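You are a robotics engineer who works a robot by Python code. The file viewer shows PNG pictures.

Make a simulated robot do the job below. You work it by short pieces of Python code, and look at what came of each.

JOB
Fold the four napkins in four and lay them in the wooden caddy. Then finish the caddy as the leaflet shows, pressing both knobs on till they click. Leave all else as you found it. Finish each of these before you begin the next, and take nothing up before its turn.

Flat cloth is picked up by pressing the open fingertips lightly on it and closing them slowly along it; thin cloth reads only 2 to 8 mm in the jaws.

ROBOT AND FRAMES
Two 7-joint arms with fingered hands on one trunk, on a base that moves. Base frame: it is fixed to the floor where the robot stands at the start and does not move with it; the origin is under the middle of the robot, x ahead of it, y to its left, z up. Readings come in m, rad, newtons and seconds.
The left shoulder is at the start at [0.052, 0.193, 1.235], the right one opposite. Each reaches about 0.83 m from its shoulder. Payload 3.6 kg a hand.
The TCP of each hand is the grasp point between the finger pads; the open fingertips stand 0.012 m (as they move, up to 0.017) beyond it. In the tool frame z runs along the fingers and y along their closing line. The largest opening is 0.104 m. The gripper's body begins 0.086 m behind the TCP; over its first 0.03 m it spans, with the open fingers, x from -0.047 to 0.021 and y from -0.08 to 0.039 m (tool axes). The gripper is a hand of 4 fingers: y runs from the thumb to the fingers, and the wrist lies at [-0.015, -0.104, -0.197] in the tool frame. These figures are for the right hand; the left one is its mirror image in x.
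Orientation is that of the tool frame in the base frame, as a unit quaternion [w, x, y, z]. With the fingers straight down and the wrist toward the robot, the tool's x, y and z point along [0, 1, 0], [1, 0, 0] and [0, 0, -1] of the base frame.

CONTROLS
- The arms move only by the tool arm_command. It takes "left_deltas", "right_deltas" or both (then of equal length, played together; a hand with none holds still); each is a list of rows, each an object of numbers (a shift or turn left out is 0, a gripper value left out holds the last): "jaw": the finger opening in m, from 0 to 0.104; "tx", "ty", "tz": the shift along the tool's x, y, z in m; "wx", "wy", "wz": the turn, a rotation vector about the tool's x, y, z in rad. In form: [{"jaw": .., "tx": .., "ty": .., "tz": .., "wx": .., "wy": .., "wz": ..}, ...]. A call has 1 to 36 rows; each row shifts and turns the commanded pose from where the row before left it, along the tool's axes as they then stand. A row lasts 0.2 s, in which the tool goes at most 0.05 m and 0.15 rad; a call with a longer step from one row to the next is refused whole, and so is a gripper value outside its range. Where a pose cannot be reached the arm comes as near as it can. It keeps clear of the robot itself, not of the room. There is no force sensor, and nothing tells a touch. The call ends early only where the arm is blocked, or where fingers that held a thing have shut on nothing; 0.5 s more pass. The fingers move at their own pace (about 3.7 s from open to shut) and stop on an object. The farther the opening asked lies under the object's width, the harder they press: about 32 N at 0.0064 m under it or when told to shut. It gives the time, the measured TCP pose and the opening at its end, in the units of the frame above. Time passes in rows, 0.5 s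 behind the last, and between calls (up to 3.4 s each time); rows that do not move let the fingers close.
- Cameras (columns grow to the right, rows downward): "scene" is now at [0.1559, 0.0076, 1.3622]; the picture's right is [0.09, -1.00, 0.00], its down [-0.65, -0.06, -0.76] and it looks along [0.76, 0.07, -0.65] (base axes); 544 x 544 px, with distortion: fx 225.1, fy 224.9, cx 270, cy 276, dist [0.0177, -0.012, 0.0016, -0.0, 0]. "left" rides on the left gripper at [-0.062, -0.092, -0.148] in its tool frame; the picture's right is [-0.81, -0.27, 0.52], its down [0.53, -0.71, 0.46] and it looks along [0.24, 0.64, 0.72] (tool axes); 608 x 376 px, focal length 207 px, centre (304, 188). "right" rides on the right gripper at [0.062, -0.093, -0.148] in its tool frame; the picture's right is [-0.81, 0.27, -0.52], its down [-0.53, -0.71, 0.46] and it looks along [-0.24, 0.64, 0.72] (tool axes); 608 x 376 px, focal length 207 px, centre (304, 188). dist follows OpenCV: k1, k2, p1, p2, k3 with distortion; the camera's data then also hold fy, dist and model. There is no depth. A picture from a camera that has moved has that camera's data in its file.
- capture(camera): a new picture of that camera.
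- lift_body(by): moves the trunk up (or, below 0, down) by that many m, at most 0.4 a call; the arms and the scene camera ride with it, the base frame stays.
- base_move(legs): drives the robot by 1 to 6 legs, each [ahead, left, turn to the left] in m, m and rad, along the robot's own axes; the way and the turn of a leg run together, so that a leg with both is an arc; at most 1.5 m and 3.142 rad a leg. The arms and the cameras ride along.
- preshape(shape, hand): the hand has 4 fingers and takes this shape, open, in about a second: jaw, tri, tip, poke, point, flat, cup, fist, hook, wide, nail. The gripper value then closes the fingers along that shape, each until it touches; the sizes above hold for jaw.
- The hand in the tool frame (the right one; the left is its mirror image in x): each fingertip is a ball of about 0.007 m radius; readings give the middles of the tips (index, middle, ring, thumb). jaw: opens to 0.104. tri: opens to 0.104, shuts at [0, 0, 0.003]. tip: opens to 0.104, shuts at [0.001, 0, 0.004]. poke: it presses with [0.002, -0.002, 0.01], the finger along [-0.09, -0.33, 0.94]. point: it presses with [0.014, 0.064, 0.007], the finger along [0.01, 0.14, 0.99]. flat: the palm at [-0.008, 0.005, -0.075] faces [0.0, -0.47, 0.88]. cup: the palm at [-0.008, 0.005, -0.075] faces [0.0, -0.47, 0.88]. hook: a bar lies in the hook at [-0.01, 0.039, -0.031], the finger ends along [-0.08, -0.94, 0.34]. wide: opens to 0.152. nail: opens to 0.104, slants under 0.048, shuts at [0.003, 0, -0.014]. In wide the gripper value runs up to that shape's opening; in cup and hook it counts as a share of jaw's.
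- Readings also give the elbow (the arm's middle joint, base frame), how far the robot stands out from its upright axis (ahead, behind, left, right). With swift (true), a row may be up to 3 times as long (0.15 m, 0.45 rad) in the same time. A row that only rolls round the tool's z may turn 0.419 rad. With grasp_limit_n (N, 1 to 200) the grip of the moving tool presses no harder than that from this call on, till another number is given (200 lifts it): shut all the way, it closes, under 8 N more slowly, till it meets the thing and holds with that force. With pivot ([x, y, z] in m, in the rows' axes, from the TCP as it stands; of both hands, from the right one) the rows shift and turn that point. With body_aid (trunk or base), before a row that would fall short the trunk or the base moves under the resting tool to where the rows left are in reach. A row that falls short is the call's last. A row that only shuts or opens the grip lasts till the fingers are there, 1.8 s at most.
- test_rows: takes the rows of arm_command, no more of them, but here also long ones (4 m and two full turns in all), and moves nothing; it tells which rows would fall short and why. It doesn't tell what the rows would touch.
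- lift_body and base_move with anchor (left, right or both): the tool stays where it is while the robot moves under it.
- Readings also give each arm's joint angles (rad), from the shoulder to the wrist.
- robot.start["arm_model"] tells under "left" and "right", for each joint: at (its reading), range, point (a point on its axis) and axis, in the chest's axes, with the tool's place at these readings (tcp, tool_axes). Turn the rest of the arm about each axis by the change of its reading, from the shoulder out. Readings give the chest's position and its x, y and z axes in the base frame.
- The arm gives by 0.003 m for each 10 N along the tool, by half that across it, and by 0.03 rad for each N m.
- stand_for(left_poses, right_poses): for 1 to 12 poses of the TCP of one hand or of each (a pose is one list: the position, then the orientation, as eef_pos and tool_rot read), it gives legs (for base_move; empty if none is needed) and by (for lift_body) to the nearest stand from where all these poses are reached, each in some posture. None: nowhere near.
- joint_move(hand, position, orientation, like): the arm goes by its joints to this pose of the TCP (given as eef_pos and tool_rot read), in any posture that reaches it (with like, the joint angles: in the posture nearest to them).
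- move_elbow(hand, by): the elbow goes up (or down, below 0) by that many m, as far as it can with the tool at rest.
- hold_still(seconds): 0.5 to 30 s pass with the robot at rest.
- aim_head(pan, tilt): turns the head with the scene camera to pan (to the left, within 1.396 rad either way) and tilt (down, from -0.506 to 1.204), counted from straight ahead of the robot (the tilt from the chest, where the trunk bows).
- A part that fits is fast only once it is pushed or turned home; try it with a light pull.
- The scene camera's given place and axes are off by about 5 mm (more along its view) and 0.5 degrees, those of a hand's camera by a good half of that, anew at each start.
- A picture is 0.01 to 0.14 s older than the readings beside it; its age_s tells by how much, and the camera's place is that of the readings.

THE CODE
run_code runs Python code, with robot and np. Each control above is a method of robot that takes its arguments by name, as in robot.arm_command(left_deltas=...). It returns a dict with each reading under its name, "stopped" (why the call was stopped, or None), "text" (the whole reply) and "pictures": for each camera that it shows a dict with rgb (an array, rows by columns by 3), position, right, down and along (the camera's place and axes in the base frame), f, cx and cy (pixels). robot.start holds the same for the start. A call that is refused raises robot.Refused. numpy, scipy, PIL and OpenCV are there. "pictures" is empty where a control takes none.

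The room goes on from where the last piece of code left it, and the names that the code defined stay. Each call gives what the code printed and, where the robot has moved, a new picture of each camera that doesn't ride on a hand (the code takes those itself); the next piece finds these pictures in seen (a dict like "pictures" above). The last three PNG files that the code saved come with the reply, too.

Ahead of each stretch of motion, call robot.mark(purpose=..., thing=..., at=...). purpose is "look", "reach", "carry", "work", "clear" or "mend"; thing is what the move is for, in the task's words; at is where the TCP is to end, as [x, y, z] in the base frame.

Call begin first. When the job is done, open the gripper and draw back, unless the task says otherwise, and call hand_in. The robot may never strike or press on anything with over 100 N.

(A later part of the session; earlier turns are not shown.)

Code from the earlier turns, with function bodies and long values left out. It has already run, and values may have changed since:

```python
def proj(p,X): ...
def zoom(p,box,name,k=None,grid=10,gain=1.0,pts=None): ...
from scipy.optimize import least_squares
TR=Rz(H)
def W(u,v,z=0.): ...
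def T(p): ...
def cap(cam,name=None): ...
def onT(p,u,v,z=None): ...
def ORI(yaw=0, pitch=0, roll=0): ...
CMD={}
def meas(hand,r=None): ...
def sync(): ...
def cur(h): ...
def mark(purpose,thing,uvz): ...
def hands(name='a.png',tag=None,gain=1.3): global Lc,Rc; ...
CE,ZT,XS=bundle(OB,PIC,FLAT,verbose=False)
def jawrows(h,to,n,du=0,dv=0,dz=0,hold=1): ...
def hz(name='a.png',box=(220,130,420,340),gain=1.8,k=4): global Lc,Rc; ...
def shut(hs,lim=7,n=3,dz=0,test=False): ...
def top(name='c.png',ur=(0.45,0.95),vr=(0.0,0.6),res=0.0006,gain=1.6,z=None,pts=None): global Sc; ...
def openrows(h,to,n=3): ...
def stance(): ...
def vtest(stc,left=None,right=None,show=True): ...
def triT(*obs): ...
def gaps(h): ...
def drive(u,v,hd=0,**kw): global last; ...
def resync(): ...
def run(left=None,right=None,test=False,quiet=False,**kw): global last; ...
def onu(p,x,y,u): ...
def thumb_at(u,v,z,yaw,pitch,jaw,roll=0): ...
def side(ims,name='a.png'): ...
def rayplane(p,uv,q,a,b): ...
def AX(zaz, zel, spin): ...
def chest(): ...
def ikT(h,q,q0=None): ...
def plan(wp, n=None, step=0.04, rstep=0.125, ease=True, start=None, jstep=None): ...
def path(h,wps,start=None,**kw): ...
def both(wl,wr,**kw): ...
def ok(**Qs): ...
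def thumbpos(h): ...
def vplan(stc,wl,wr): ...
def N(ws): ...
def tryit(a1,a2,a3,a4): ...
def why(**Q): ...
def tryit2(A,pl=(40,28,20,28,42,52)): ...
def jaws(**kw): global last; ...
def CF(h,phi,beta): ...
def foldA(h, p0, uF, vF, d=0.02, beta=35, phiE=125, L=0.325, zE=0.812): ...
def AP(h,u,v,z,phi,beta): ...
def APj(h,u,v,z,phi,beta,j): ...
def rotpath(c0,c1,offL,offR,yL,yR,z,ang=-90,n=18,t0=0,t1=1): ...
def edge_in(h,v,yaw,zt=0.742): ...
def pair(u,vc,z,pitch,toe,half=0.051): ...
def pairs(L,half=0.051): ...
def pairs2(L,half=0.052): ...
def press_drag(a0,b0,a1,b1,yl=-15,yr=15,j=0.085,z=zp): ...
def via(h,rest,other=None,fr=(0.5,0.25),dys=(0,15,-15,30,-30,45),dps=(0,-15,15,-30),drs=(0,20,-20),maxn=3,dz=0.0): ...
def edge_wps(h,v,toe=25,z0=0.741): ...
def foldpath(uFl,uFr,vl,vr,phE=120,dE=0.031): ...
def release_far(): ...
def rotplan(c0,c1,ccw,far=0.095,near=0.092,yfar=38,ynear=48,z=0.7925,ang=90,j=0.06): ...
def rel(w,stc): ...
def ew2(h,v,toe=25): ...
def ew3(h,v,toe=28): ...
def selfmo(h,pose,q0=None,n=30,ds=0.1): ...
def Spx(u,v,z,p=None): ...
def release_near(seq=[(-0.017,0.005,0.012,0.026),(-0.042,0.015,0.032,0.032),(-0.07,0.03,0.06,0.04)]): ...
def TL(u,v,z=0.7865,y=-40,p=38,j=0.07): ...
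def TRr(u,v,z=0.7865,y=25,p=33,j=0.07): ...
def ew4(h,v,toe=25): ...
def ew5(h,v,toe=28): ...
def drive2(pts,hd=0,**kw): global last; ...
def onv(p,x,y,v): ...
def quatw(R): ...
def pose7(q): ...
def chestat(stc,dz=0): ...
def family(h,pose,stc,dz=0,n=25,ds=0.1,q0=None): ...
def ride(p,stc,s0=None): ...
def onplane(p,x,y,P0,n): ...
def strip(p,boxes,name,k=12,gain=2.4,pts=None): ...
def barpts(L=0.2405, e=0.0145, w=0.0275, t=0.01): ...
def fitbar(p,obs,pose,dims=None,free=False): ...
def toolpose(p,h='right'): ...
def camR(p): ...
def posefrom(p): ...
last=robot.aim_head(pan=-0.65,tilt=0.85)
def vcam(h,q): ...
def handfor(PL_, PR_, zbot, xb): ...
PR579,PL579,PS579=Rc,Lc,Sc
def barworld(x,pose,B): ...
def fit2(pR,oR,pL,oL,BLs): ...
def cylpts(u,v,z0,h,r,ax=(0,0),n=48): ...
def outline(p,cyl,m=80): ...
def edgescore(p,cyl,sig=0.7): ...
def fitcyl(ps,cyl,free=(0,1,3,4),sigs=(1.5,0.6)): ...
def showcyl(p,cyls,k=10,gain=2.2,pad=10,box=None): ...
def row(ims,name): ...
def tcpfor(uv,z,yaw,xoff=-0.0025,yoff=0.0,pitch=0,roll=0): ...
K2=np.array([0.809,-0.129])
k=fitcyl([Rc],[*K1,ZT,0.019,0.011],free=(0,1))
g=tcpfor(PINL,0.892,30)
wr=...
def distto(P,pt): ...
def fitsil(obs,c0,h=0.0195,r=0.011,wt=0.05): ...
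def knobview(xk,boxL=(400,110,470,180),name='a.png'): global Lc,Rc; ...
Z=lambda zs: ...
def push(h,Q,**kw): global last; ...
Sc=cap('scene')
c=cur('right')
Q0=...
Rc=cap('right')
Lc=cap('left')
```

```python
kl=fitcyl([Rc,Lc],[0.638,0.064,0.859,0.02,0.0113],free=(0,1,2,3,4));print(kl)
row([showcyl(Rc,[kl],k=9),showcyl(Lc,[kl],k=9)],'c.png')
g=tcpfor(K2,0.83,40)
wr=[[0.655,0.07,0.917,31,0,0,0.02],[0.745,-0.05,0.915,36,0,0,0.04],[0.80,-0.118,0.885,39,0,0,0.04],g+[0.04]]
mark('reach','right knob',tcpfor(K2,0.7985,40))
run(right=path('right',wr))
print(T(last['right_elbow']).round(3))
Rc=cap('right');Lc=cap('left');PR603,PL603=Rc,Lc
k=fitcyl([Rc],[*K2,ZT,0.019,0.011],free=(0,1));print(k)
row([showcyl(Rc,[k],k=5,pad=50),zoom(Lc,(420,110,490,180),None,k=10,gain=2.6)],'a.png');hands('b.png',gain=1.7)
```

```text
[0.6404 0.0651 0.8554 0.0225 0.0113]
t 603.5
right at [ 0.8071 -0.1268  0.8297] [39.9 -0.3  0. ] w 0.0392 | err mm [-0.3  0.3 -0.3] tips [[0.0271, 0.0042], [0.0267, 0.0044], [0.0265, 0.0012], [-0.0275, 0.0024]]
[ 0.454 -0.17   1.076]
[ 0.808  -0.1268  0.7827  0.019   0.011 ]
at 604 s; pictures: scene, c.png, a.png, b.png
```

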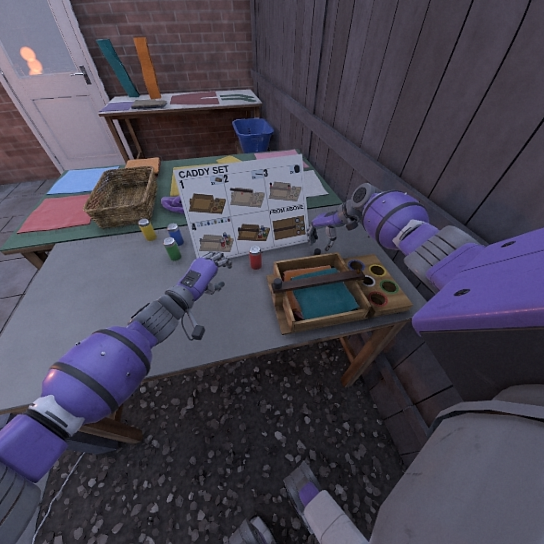

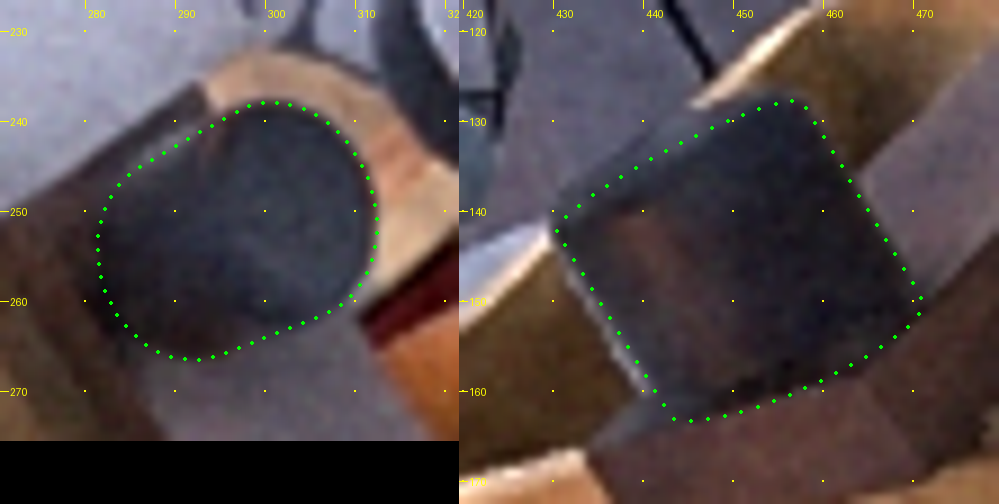

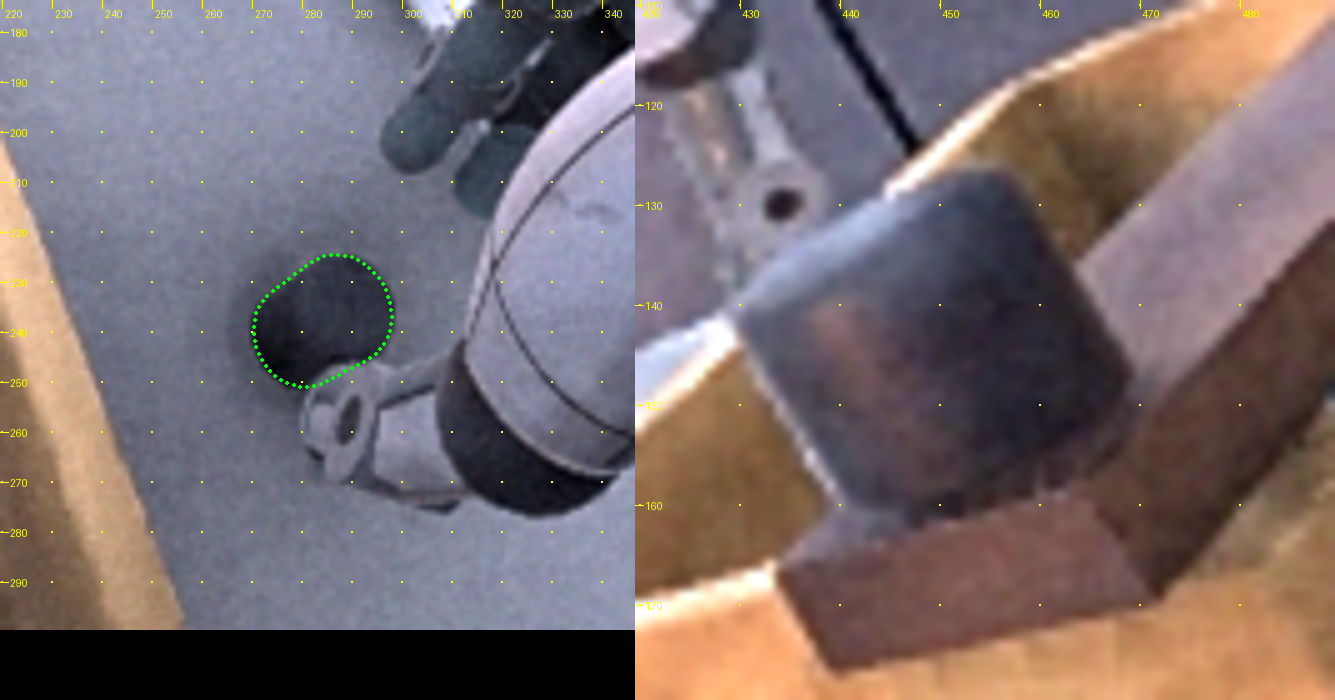

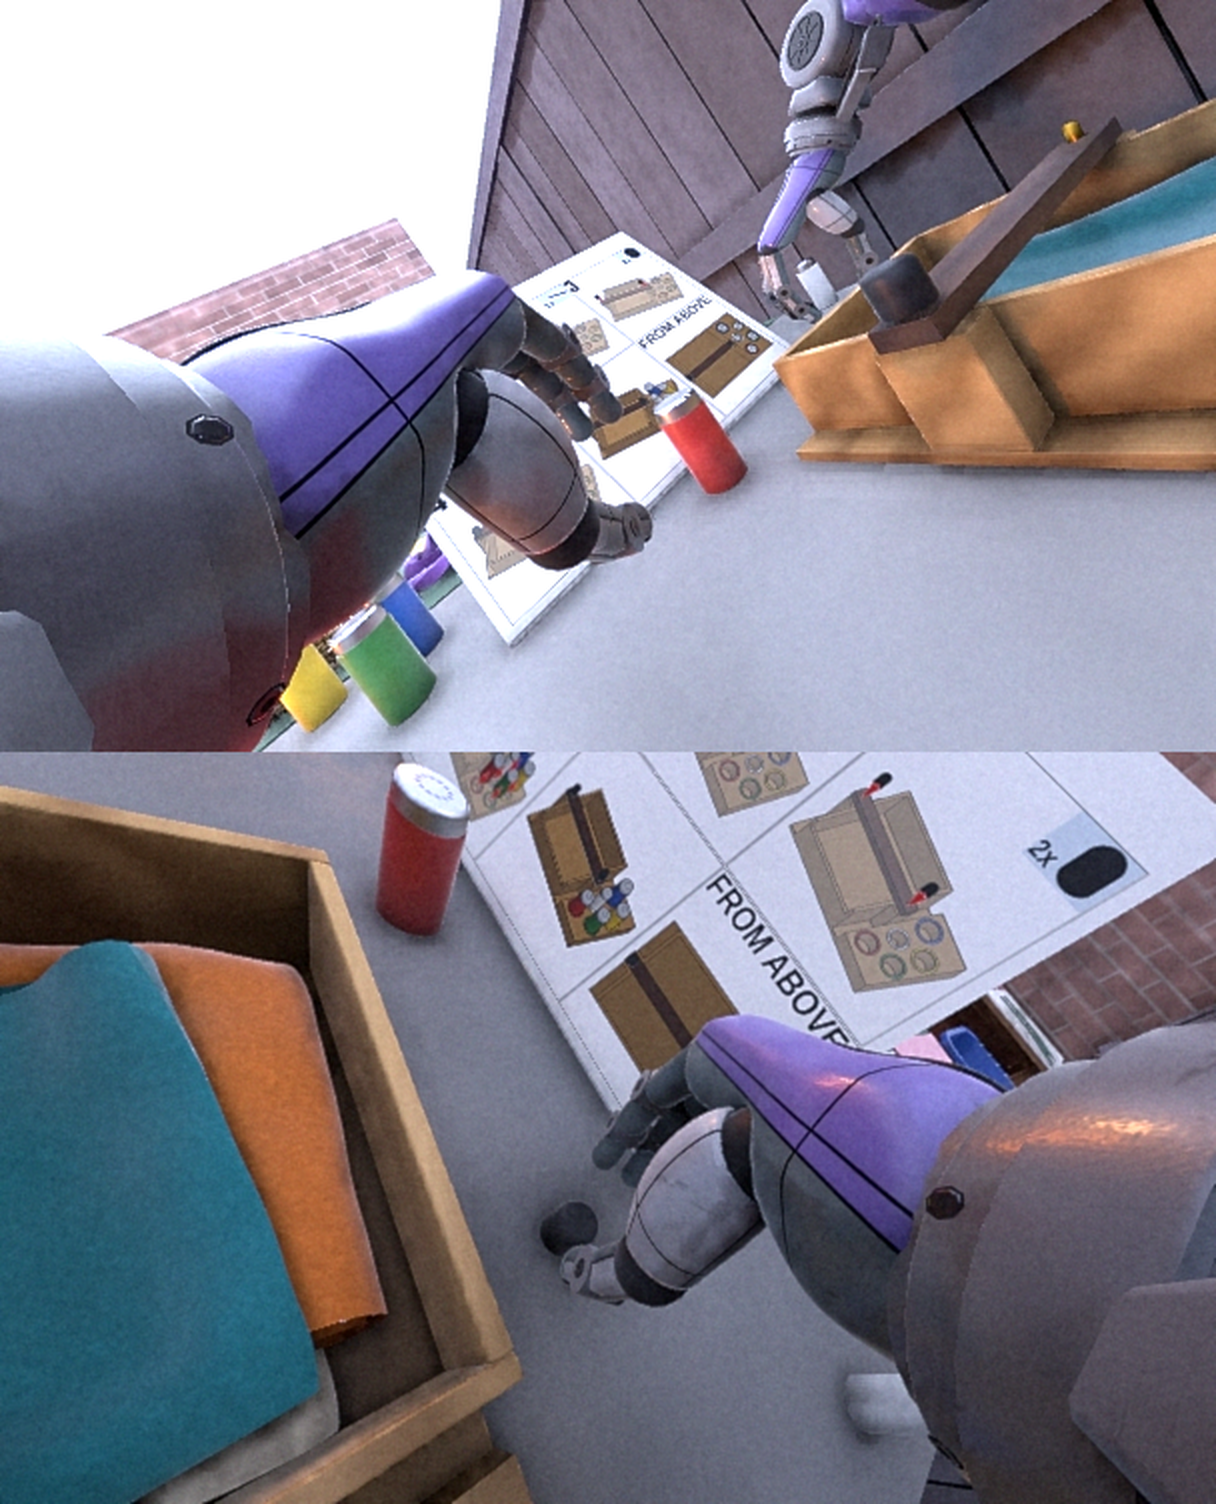

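```python
K2=k[:2];g=tcpfor(K2,0.7985,40,xoff=-0.0015)
Q=np.array([g[:2]+[z]+g[3:]+[j] for z,j in((0.817,0.04),(0.805,0.037),(0.7985,0.037))])
run(right=Q,quiet=True)
shut(['right'],lim=10,n=2)
print(last['right_fingertips'])
Rc=cap('right');PR606=Rc;Lc=cap('left');Sc=cap('scene')
k=fitcyl([Rc],[*K2,ZT,0.019,0.011],free=(0,1));print(k)
row([showcyl(Rc,[k],k=9,pad=20,gain=3),zoom(Lc,(515,45,570,95),None,k=13,gain=2.4)],'a.png')
row([zoom(PS579,(335,250,385,300),None,k=13,gain=2),zoom(Sc,(335,250,385,300),None,k=13,gain=2)],'b.png')
```

```text
t 606.5
right at [ 0.8065 -0.1254  0.7981] [39.9 -0.3  0. ] w 0.0133 | err mm [-0.6  0.2 -0.4] tips [[0.0117, 0.004], [0.0155, 0.0033], [0.0072, -0.0005], [-0.0169, 0.0026]]
[[0.0071, 0.0117, 0.004], [-0.0108, 0.0155, 0.0033], [-0.0269, 0.0072, -0.0005], [-0.0004, -0.0169, 0.0026]]
[ 0.8116 -0.1215  0.7827  0.019   0.011 ]
at 606 s; pictures: scene, a.png, b.png
```

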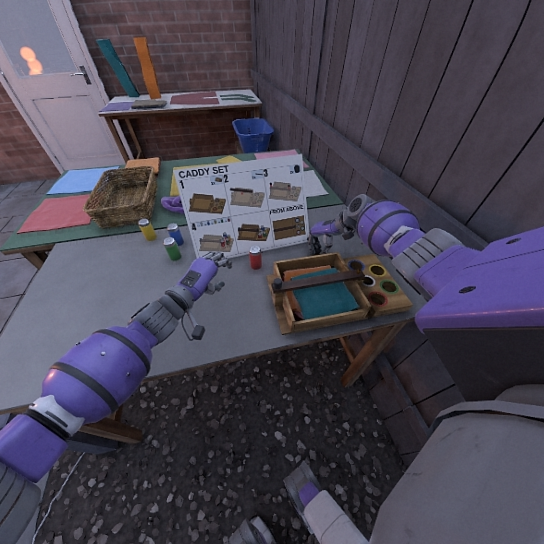

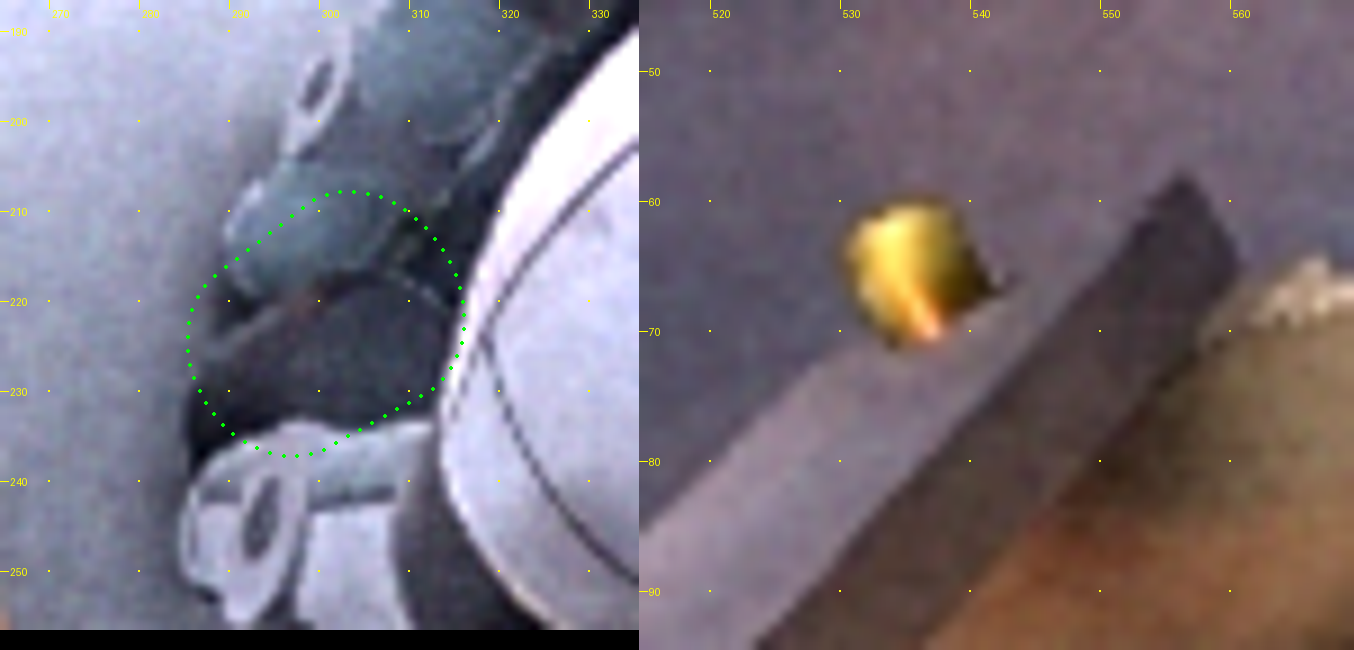

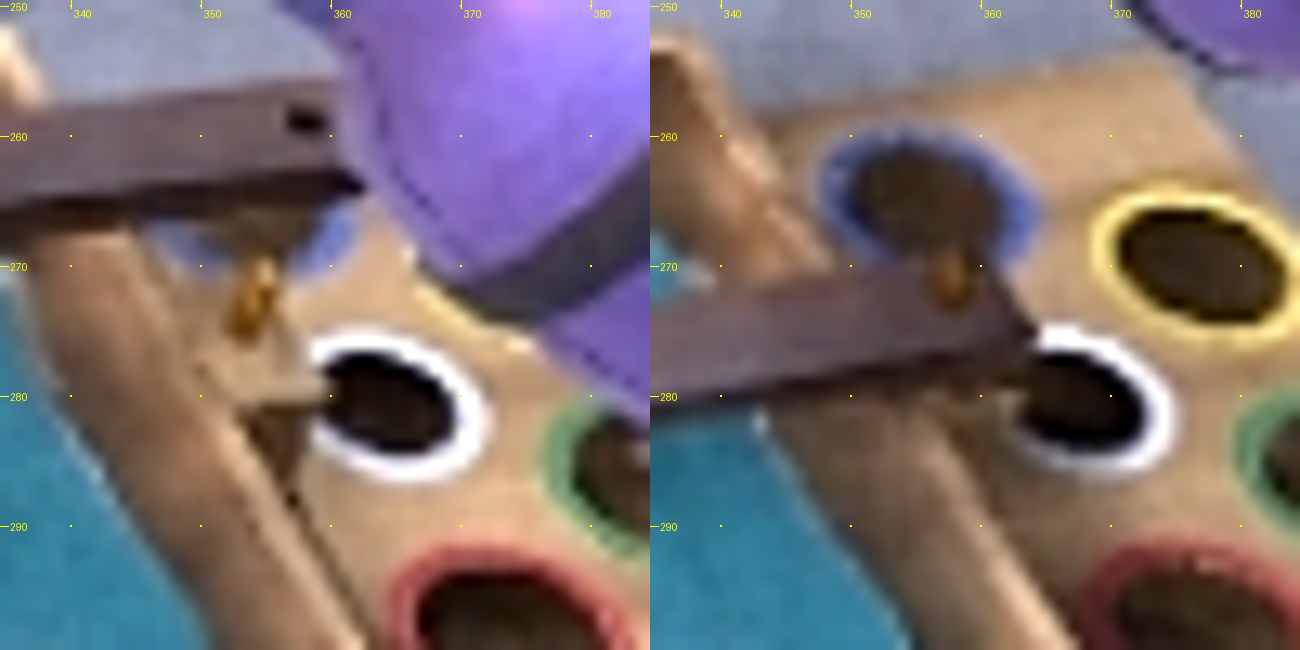

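```python
d0=onv(Lc,529.5,64.3,-0.1648);d1=onv(Lc,533.7,61.6,-0.1765);print(d0,d1)
PINR2=np.array([0.6358+d1[0]-d0[0],-0.1765]);print(PINR2)
mark('carry','right knob',tcpfor(PINR2,0.876,12,xoff=-0.004))
c=cur('right');g=tcpfor(PINR2+[0.008,0.0],0.903,12,xoff=-0.004)
wr=[[c[0],c[1],0.85,40,0,0,0],[0.78,-0.133,0.895,36,0,0,0],[0.69,-0.16,0.91,20,0,0,0],g+[0]]
Q=np.vstack([[[c[0],c[1],0.806,40,0,0,0]],path('right',wr,start=[c[0],c[1],0.806,40,0,0,0])]);print(len(Q))
run(right=Q)
print(T(last['right_elbow']).round(3),last['right_fingertips'])
Rc=cap('right');Lc=cap('left');PR609,PL609=Rc,Lc
row([zoom(Rc,(255,200,325,275),None,k=10,gain=3),zoom(Lc,(485,15,555,85),None,k=10,gain=2.6)],'a.png')
```

```text
[ 0.6372 -0.1648  0.8705] [ 0.6359 -0.1765  0.8696]
[ 0.6345 -0.1765]
9
t 608.9
right at [ 0.6412 -0.1723  0.9036] [11.9 -0.2 -0.1] w 0.0126 | err mm [-0.5  0.3  0.6] tips [[0.0127, 0.0051], [0.0155, 0.0033], [0.0072, -0.0005], [-0.0169, 0.0026]]
[ 0.262 -0.275  1.078] [[0.0065, 0.0127, 0.0051], [-0.0108, 0.0155, 0.0033], [-0.0269, 0.0072, -0.0005], [-0.0004, -0.0169, 0.0026]]
at 609 s; pictures: scene, a.png
```

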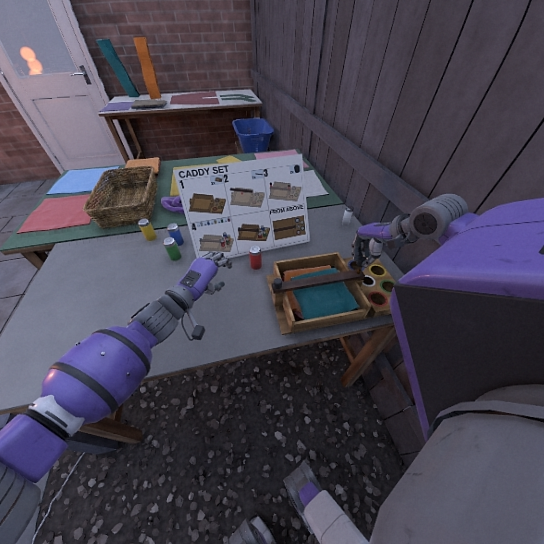

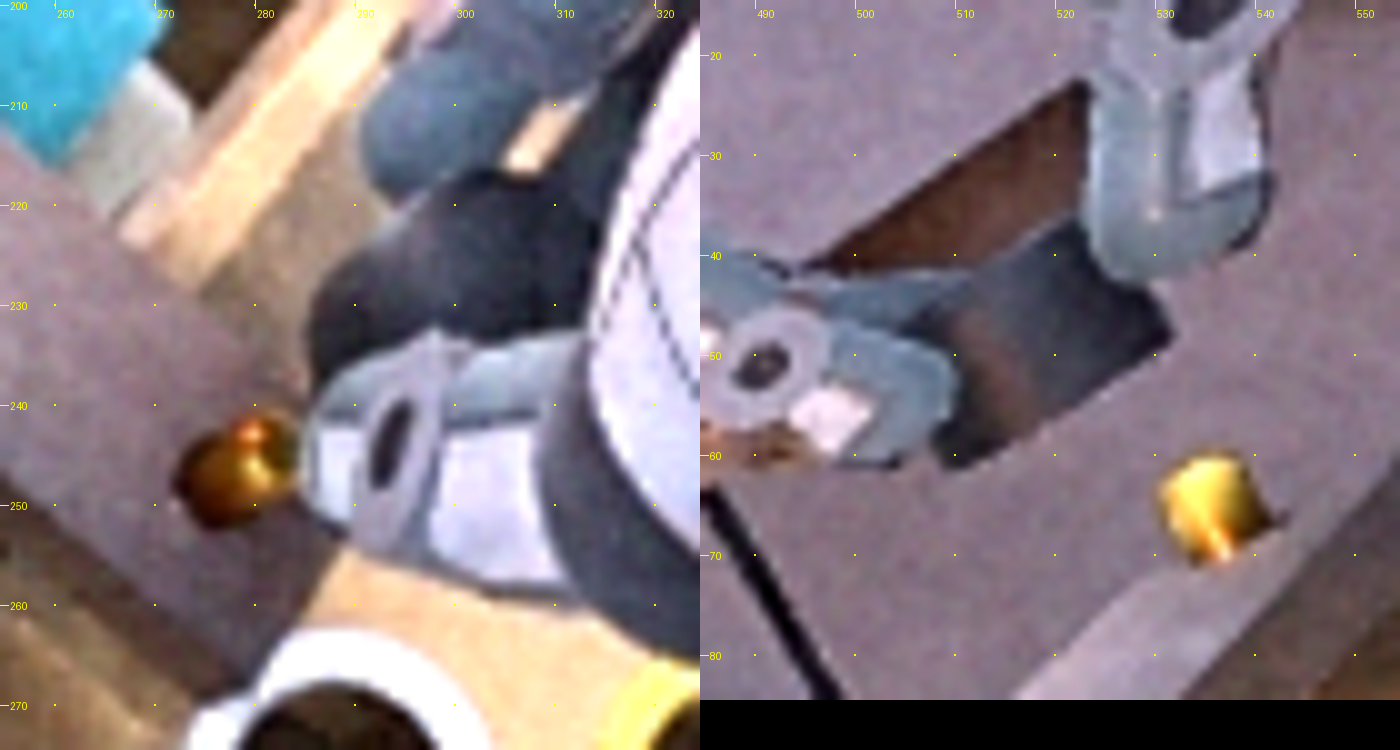

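```python
obs=[(Lc,[(509.5,61.5),(507.5,58.5),(516,59.3),(522,55.8),(527,52.5),(532,49),(530,44),(512,41.7),(520,36.7)]),
     (Rc,[(285.3,235),(285.3,231),(287.5,226.3),(292,222.3),(297,218.7),(301,216.7),(309,217)])]
x,r=fitsil(obs,[0.642,-0.176,0.886],r=0.0113);print(x[:3].round(4),np.degrees(x[3:]).round(1),r.round(1))
P,R=meas('right');XK=R.T@(W(*x[:3])-P)*1000;print('in tool',XK.round(1))
print('pin top',triT((Rc,281.5,245.0),(Lc,533.7,61.6)),onT(Rc,281.5,245.0,0.870),'hole',onT(Rc,276.7,247.6,0.859),triT((Rc,276.7,247.6),(Lc,538.3,68.6)))
cy=(x[0],x[1],x[2],0.0195,0.0113,(x[3],x[4]))
pin=(0.6345,-0.1765,0.859,0.0105,0.004)
row([showcyl(Rc,[cy,pin],k=10,gain=3,box=(255,200,325,275)),showcyl(Lc,[cy,pin],k=10,gain=2.6,box=(485,15,555,85))],'a.png')
```

```text
[ 0.6434 -0.1761  0.8865] [-3.5 -6.9] [ 0.6  0.7  0.6  0.1 -0.4 -0.  -0.3  0.5  1.1  0.7  0.5  0.  -0.2 -0.4
 -0.7 -0.  -0.2 -0.3]
in tool [-4.2  1.5 17.1]
pin top (array([ 0.6341, -0.1737,  0.8694]), [0.0013, 0.0013]) [ 0.6323 -0.1736  0.87  ] hole [ 0.6324 -0.1735  0.859 ] (array([ 0.6339, -0.1735,  0.8583]), [0.001, 0.001])
at 609 s; pictures: a.png
```

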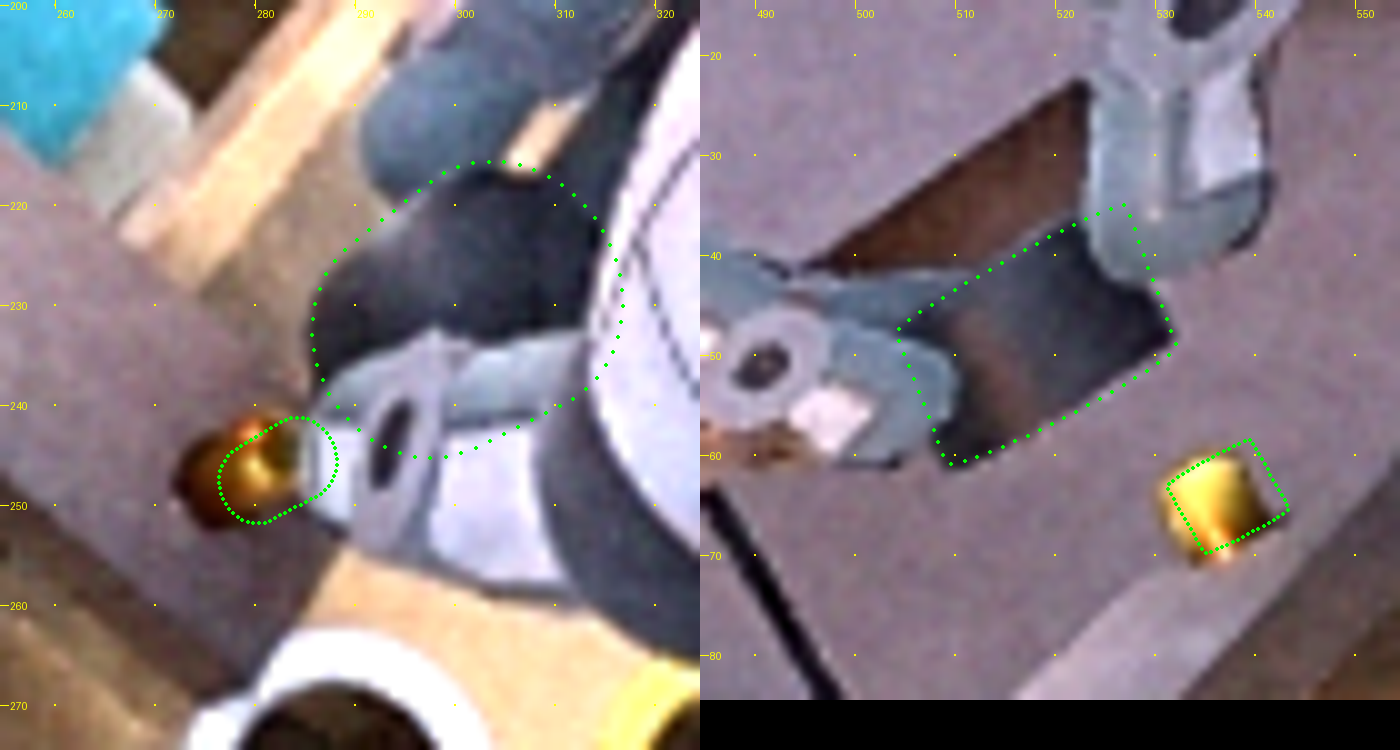

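```python
def fitup(p,pts,c0,free,h=0.0195,r=0.0113):
    c0=np.array(c0,float)
    def f(x):
        c=c0.copy();c[free]+=x/1000;P=outline(p,(*c,h,r),160)[0];return [distto(P,np.array(q,float)) for q in pts]
    s_=least_squares(f,np.zeros(len(free)),diff_step=None);c0[free]+=s_.x/1000;return c0.round(4),s_.fun.round(1)
for z in(0.8865,0.888):print('right',fitup(Rc,obs[1][1],[0.642,-0.176,z],[0,1]))
print('left',fitup(Lc,obs[0][1],[0.642,-0.176,0.887],[0,2],h=0.02),onv(Lc,533.7,61.6,-0.1736),onv(Lc,520.7,55.4,-0.176))
print('on table, right cam',fitup(PR606,[(285.3,236),(285.5,231),(287.5,226.3),(292,222.7),(297,219.3),(303,217),(309,217.5)],[0.808,-0.127,ZT],[0,1]))
P6,R6=posefrom(PR606);print((R6.T@(W(*fitup(PR606,[(285.3,236),(285.5,231),(287.5,226.3),(292,222.7),(297,219.3),(303,217),(309,217.5)],[0.808,-0.127,ZT],[0,1])[0])-P6)*1000).round(1))
```

```text
right (array([ 0.6418, -0.1758,  0.8865]), array([ 0.1,  0. , -0.2,  0.1,  0.2, -0.3,  0.1]))
right (array([ 0.6408, -0.1755,  0.888 ]), array([ 0. ,  0. , -0.2,  0.2,  0.2, -0.2,  0. ]))
left (array([ 0.6432, -0.176 ,  0.8862]), array([0.1, 0.4, 0.7, 0.6, 0.5, 0.4, 0.3, 1.1, 1.1])) [ 0.6353 -0.1736  0.87  ] [ 0.6432 -0.176   0.8857]
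on table, right cam (array([ 0.8073, -0.1294,  0.7827]), array([-0. , -0.2,  0.1,  0.3,  0.2, -0.5,  0.1]))
[-3.9 -2.2 15.5]
at 609 s; pictures: none, as the robot has not moved
```

```python
c=cur('right');d=np.array([-0.0083,0.002,0,0,0,0,0])
run(right=np.array([c+d*0.7-[0,0,0.005,0,0,0,0],c+d-[0,0,0.011,0,0,0,0],c+d-[0,0,0.014,0,0,0,0]]))
print(last['right_fingertips'])
Rc=cap('right');Lc=cap('left')
row([zoom(Rc,(265,200,325,265),None,k=10,gain=3),zoom(Lc,(505,35,560,85),None,k=13,gain=2.6)],'a.png')
```

```text
t 609.8
right at [ 0.6326 -0.1706  0.889 ] [12.  -0.3 -0.1] w 0.0122 | err mm [-0.7 -0.   0. ] tips [[0.0127, 0.0051], [0.0155, 0.0033], [0.0072, -0.0005], [-0.0174, 0.0029]]
[[0.0065, 0.0127, 0.0051], [-0.0108, 0.0155, 0.0033], [-0.0269, 0.0072, -0.0005], [0.0007, -0.0174, 0.0029]]
at 610 s; pictures: scene, a.png
```

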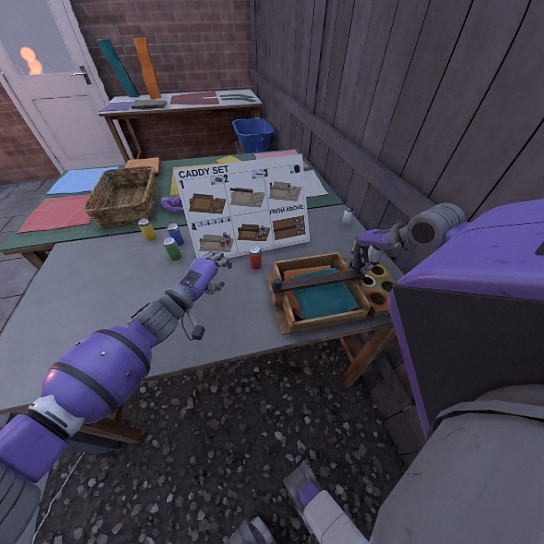

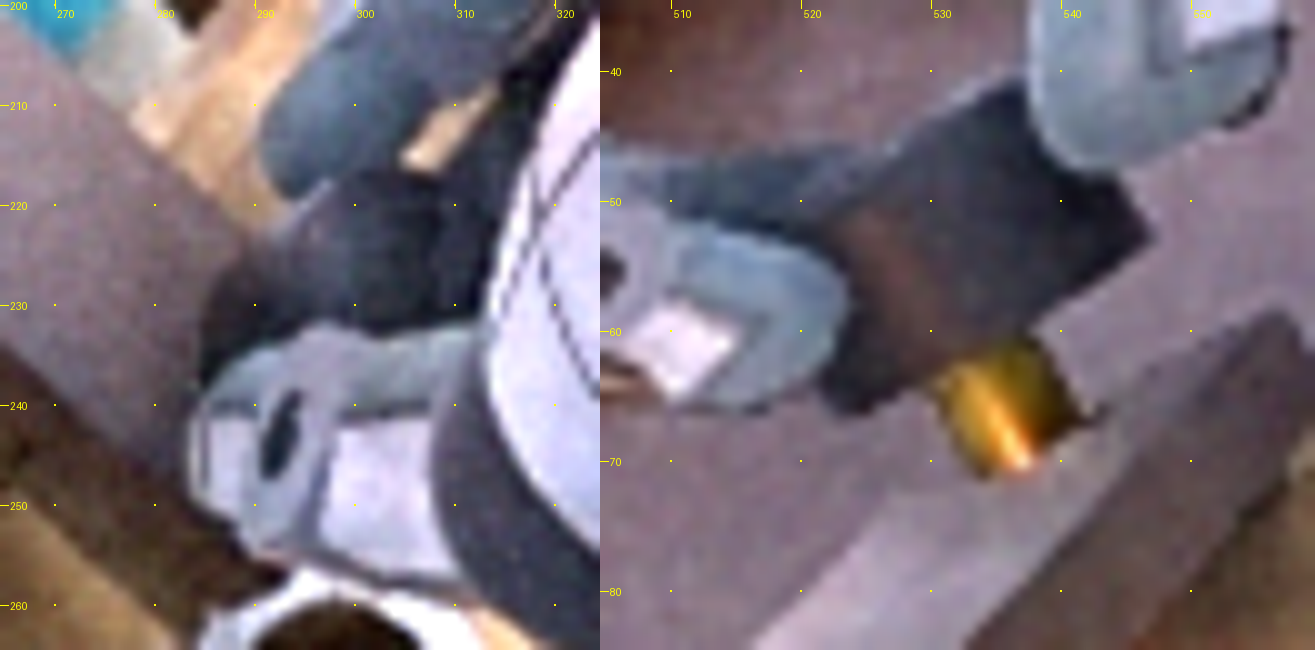

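```python
c=cur('right');c[0]+=0.0015
mark('work','right knob',c[:3]-np.array([0,0,0.014]))
run(right=np.array([c-[0,0,d,0,0,0,0] for d in(0.0003,0.002,0.0045,0.007)]))
print(last['right_fingertips'])
Rc=cap('right');Lc=cap('left')
row([zoom(Rc,(265,200,325,265),None,k=10,gain=3),zoom(Lc,(505,35,560,85),None,k=13,gain=2.6)],'a.png')
```

```text
t 610.9
right at [ 0.6341 -0.1705  0.8822] [12.  -0.3 -0.1] w 0.0122 | err mm [-0.8  0.1  0.2] tips [[0.0127, 0.0051], [0.0155, 0.0033], [0.0072, -0.0005], [-0.0174, 0.0029]]
[[0.0065, 0.0127, 0.0051], [-0.0108, 0.0155, 0.0033], [-0.0269, 0.0072, -0.0005], [0.0007, -0.0174, 0.0029]]
at 611 s; pictures: scene, a.png
```

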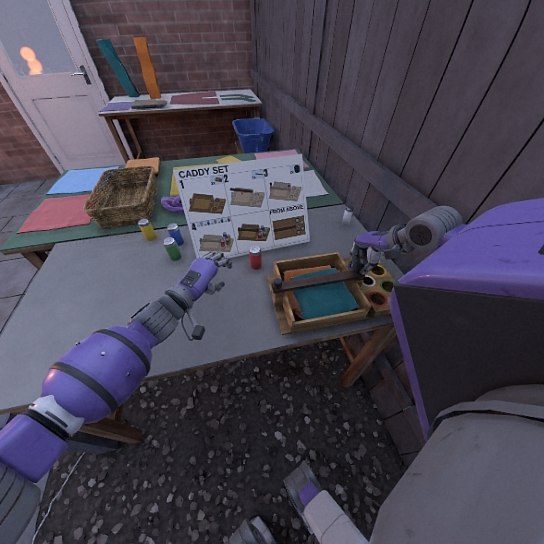

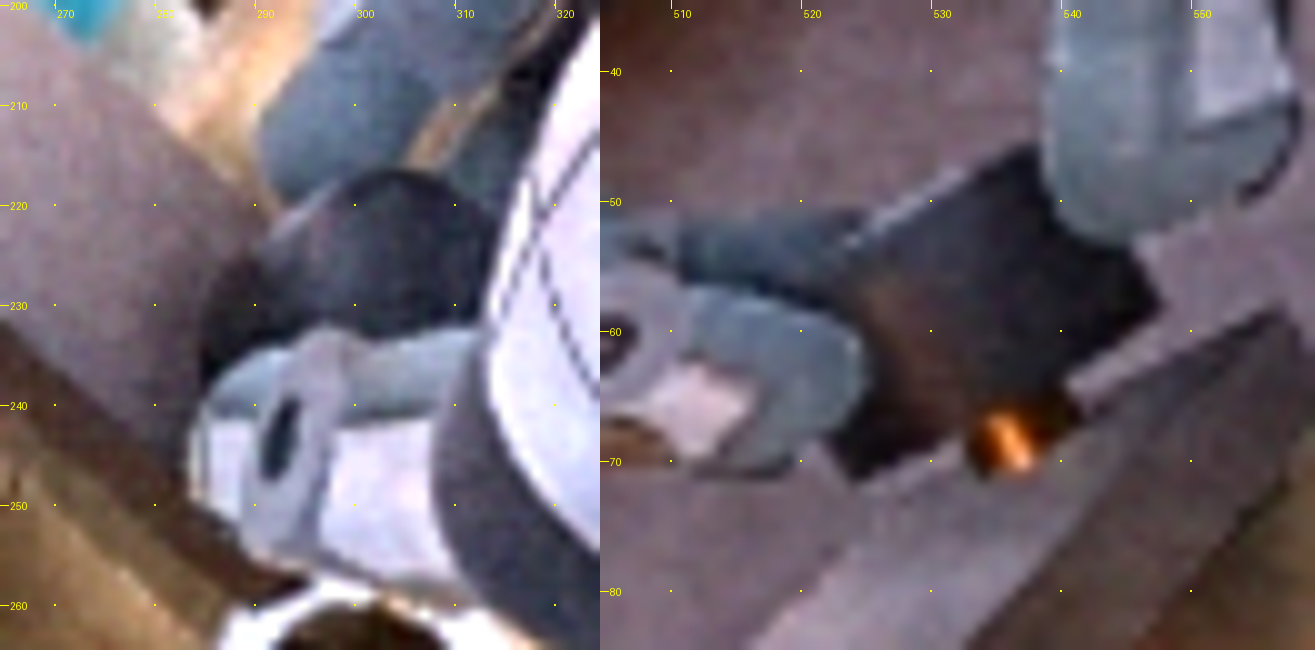

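```python
c=cur('right')
run(right=np.array([c-[0,0,d,0,0,0,0] for d in(0.003,0.0055,0.0065)]))
run(right=openrows('right',0.036,n=2),quiet=True)
Rc=cap('right');Lc=cap('left');PR613,PL613=Rc,Lc
KR=np.array([0.6335,-0.1737]);KL=kl[:2].copy()
def pokepose(uv,ztip,yaw):
    # finger vertical, pressing point over uv
    f=np.array([-0.09,-0.33,0.94]);f/=np.linalg.norm(f)
    r=least_squares(lambda x:(TR.T@ORI(yaw,x[0],x[1])@f)[:2],[19,0]).x
    d=TR.T@ORI(yaw,*r)@np.array([0.002,-0.002,0.01]);return [uv[0]-d[0],uv[1]-d[1],ztip-d[2],yaw,r[0],r[1]]
g=pokepose(KR,0.897,12);print(np.round(g,4))
c=cur('right')
mark('reach','right knob',pokepose(KR,0.879,12))
run(right=path('right',[[c[0],c[1],0.90,12,3,0,None],g+[None]]))
print(T(last['right_elbow']).round(3))
last=robot.preshape(shape='poke',hand='right');sync()
print(last['right_fingertips'],last['right_width'],cur('right'))
Rc=cap('right');Lc=cap('left');PR615,PL615=Rc,Lc
row([zoom(Rc,(245,180,345,280),None,k=7,gain=3),zoom(Lc,(495,5,570,85),None,k=9,gain=2.6)],'a.png')
```

```text
t 611.7
right at [ 0.6343 -0.1705  0.8772] [11.9 -0.2 -0.1] w 0.0126 | err mm [-0.6  0.1  1.7] tips [[0.0127, 0.0051], [0.0155, 0.0033], [0.0072, -0.0005], [-0.0174, 0.0029]]
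[ 0.6328 -0.1769  0.9069 12.     19.2628  5.4691]
t 614.6
right at [ 0.6324 -0.177   0.9064] [11.8 19.3  5.5] w 0.0346 | err mm [-0.4 -0.1 -0.5] tips [[0.0246, 0.0043], [0.0252, 0.0036], [0.026, -0.0002], [-0.0255, 0.0034]]
[ 0.191 -0.248  1.044]
[[0.002, 0.0061, 0.0045], [-0.0086, -0.0034, -0.0433], [-0.0255, -0.0069, -0.0507], [0.0093, 0.0006, -0.0395]] 0.0 [ 0.63250792 -0.17691176  0.9065     11.83336033 19.16196058  5.54376961
  0.        ]
at 616 s; pictures: scene, a.png
```

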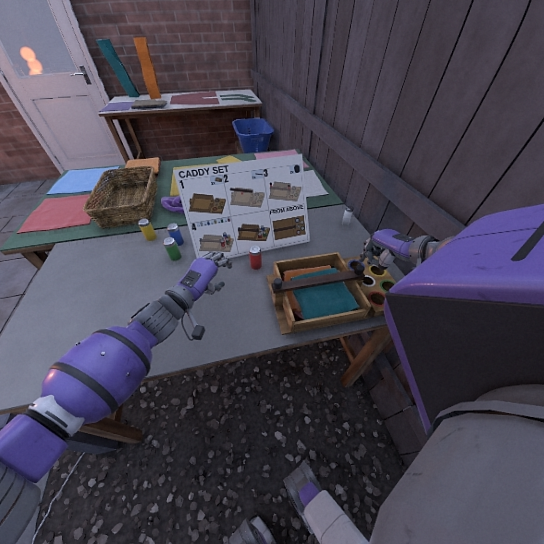

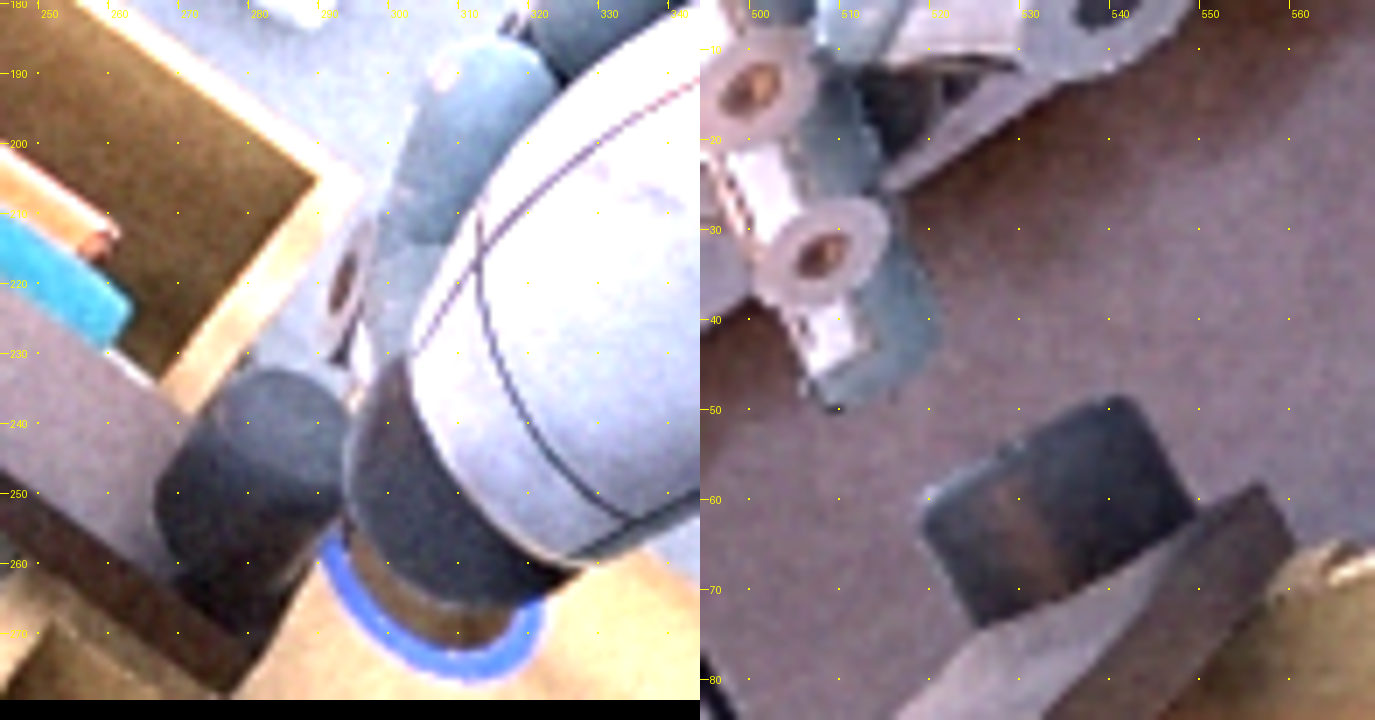

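```python
kr=fitcyl([Rc],[*KR,0.859,0.0195,0.0113],free=(0,1));print(kr, fitcyl([Lc],[*KR,0.859,0.0195,0.0113],free=(0,2)))
def tipw(h='right',i=0):
    P,R=meas(h);return T(P+R@np.array(last[h+'_fingertips'][i]))
print('tip',tipw().round(4),proj(Lc,[W(*tipw())]))
row([showcyl(Rc,[kr],k=9),showcyl(Lc,[kr,(*(tipw()-[0,0,0.007]),0.014,0.007)],k=9)],'a.png')
```

```text
[ 0.6349 -0.1739  0.859   0.0195  0.0113] [ 0.6352 -0.1737  0.8599  0.0195  0.0113]
tip [ 0.639  -0.1731  0.9045] [[517.13147483  41.69201025]]
at 616 s; pictures: a.png
```

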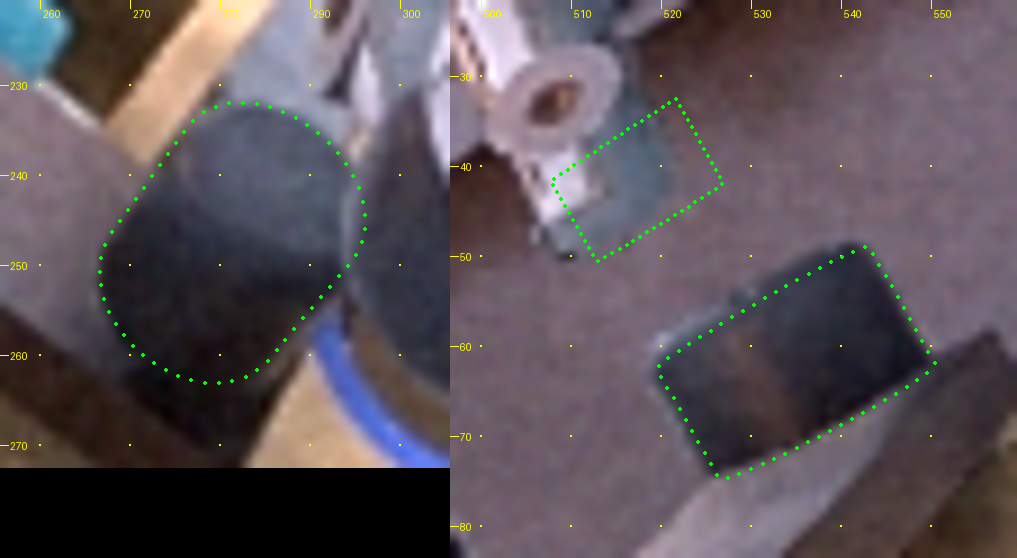

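```python
c=cur('right');d=np.array([-0.007,-0.001,0,0,0,0,0]);c0=c+d-[0,0,0.0175,0,0,0,0]
fw=np.array([np.cos(np.radians(12)),np.sin(np.radians(12)),0,0,0,0,0])
prs=lambda dz:c0-[0,0,dz,0,0,0,0]+fw*0.14*max(dz,0)
mark('work','right knob',c0[:3])
push('right',[c+d*0.7-[0,0,0.006,0,0,0,0],prs(-0.005),prs(-0.001),prs(0.002),prs(0.004)],grasp_limit_n=200)
print(last['right_fingertips'][0],tipw().round(4))
Rc=cap('right');Lc=cap('left');PL617=Lc
row([zoom(Rc,(255,190,335,270),None,k=8,gain=3),zoom(Lc,(505,25,570,85),None,k=11,gain=2.6)],'a.png')
```

```text
t 617.7 stopped None
right at [ 0.6262 -0.1771  0.8902] [11.9 19.7  5.5] w 0.0 | err mm [0.1 0.7 5.2] tips [[0.0, 0.0029], [-0.0037, -0.0466], [-0.0065, -0.0556], [-0.0029, -0.0409]]
[0.0025, 0.0, 0.0029] [ 0.6265 -0.1742  0.8877]
at 618 s; pictures: scene, a.png
```

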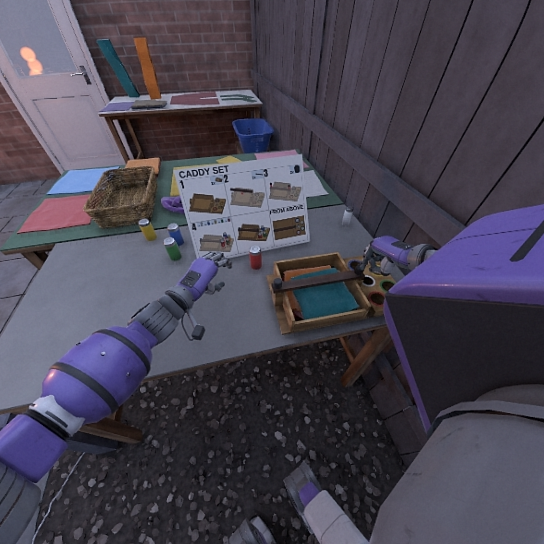

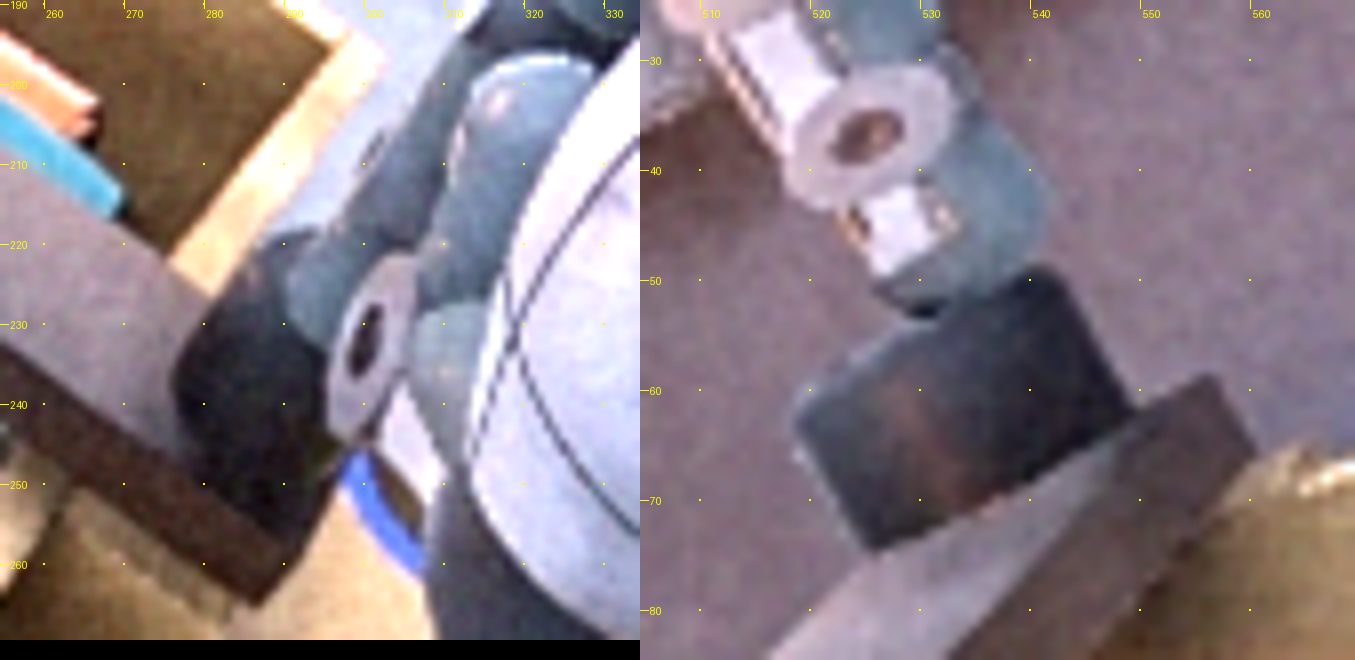

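```python
c0=c0+fw*0.005+[0,0,0.0012,0,0,0,0]
push('right',[prs(-0.0015)-fw*0.004,prs(-0.002),prs(-0.0005),prs(0.003),prs(0.006),prs(0.009),prs(0.009)])
print(last['right_fingertips'][0],tipw().round(4))
Rc=cap('right');Lc=cap('left');PL619=Lc
row([zoom(Rc,(255,190,335,270),None,k=8,gain=3),zoom(Lc,(505,25,570,85),None,k=11,gain=2.6)],'a.png')
```

```text
t 619.5 stopped None
right at [ 0.6324 -0.1767  0.8888] [11.8 19.8  5.5] w 0.0 | err mm [ 0.7 -0.1  7.6] tips [[-0.0023, 0.002], [-0.0037, -0.0466], [-0.0065, -0.0556], [-0.0029, -0.0409]]
[0.0031, -0.0023, 0.002] [ 0.6301 -0.1738  0.8864]
at 619 s; pictures: scene, a.png
```

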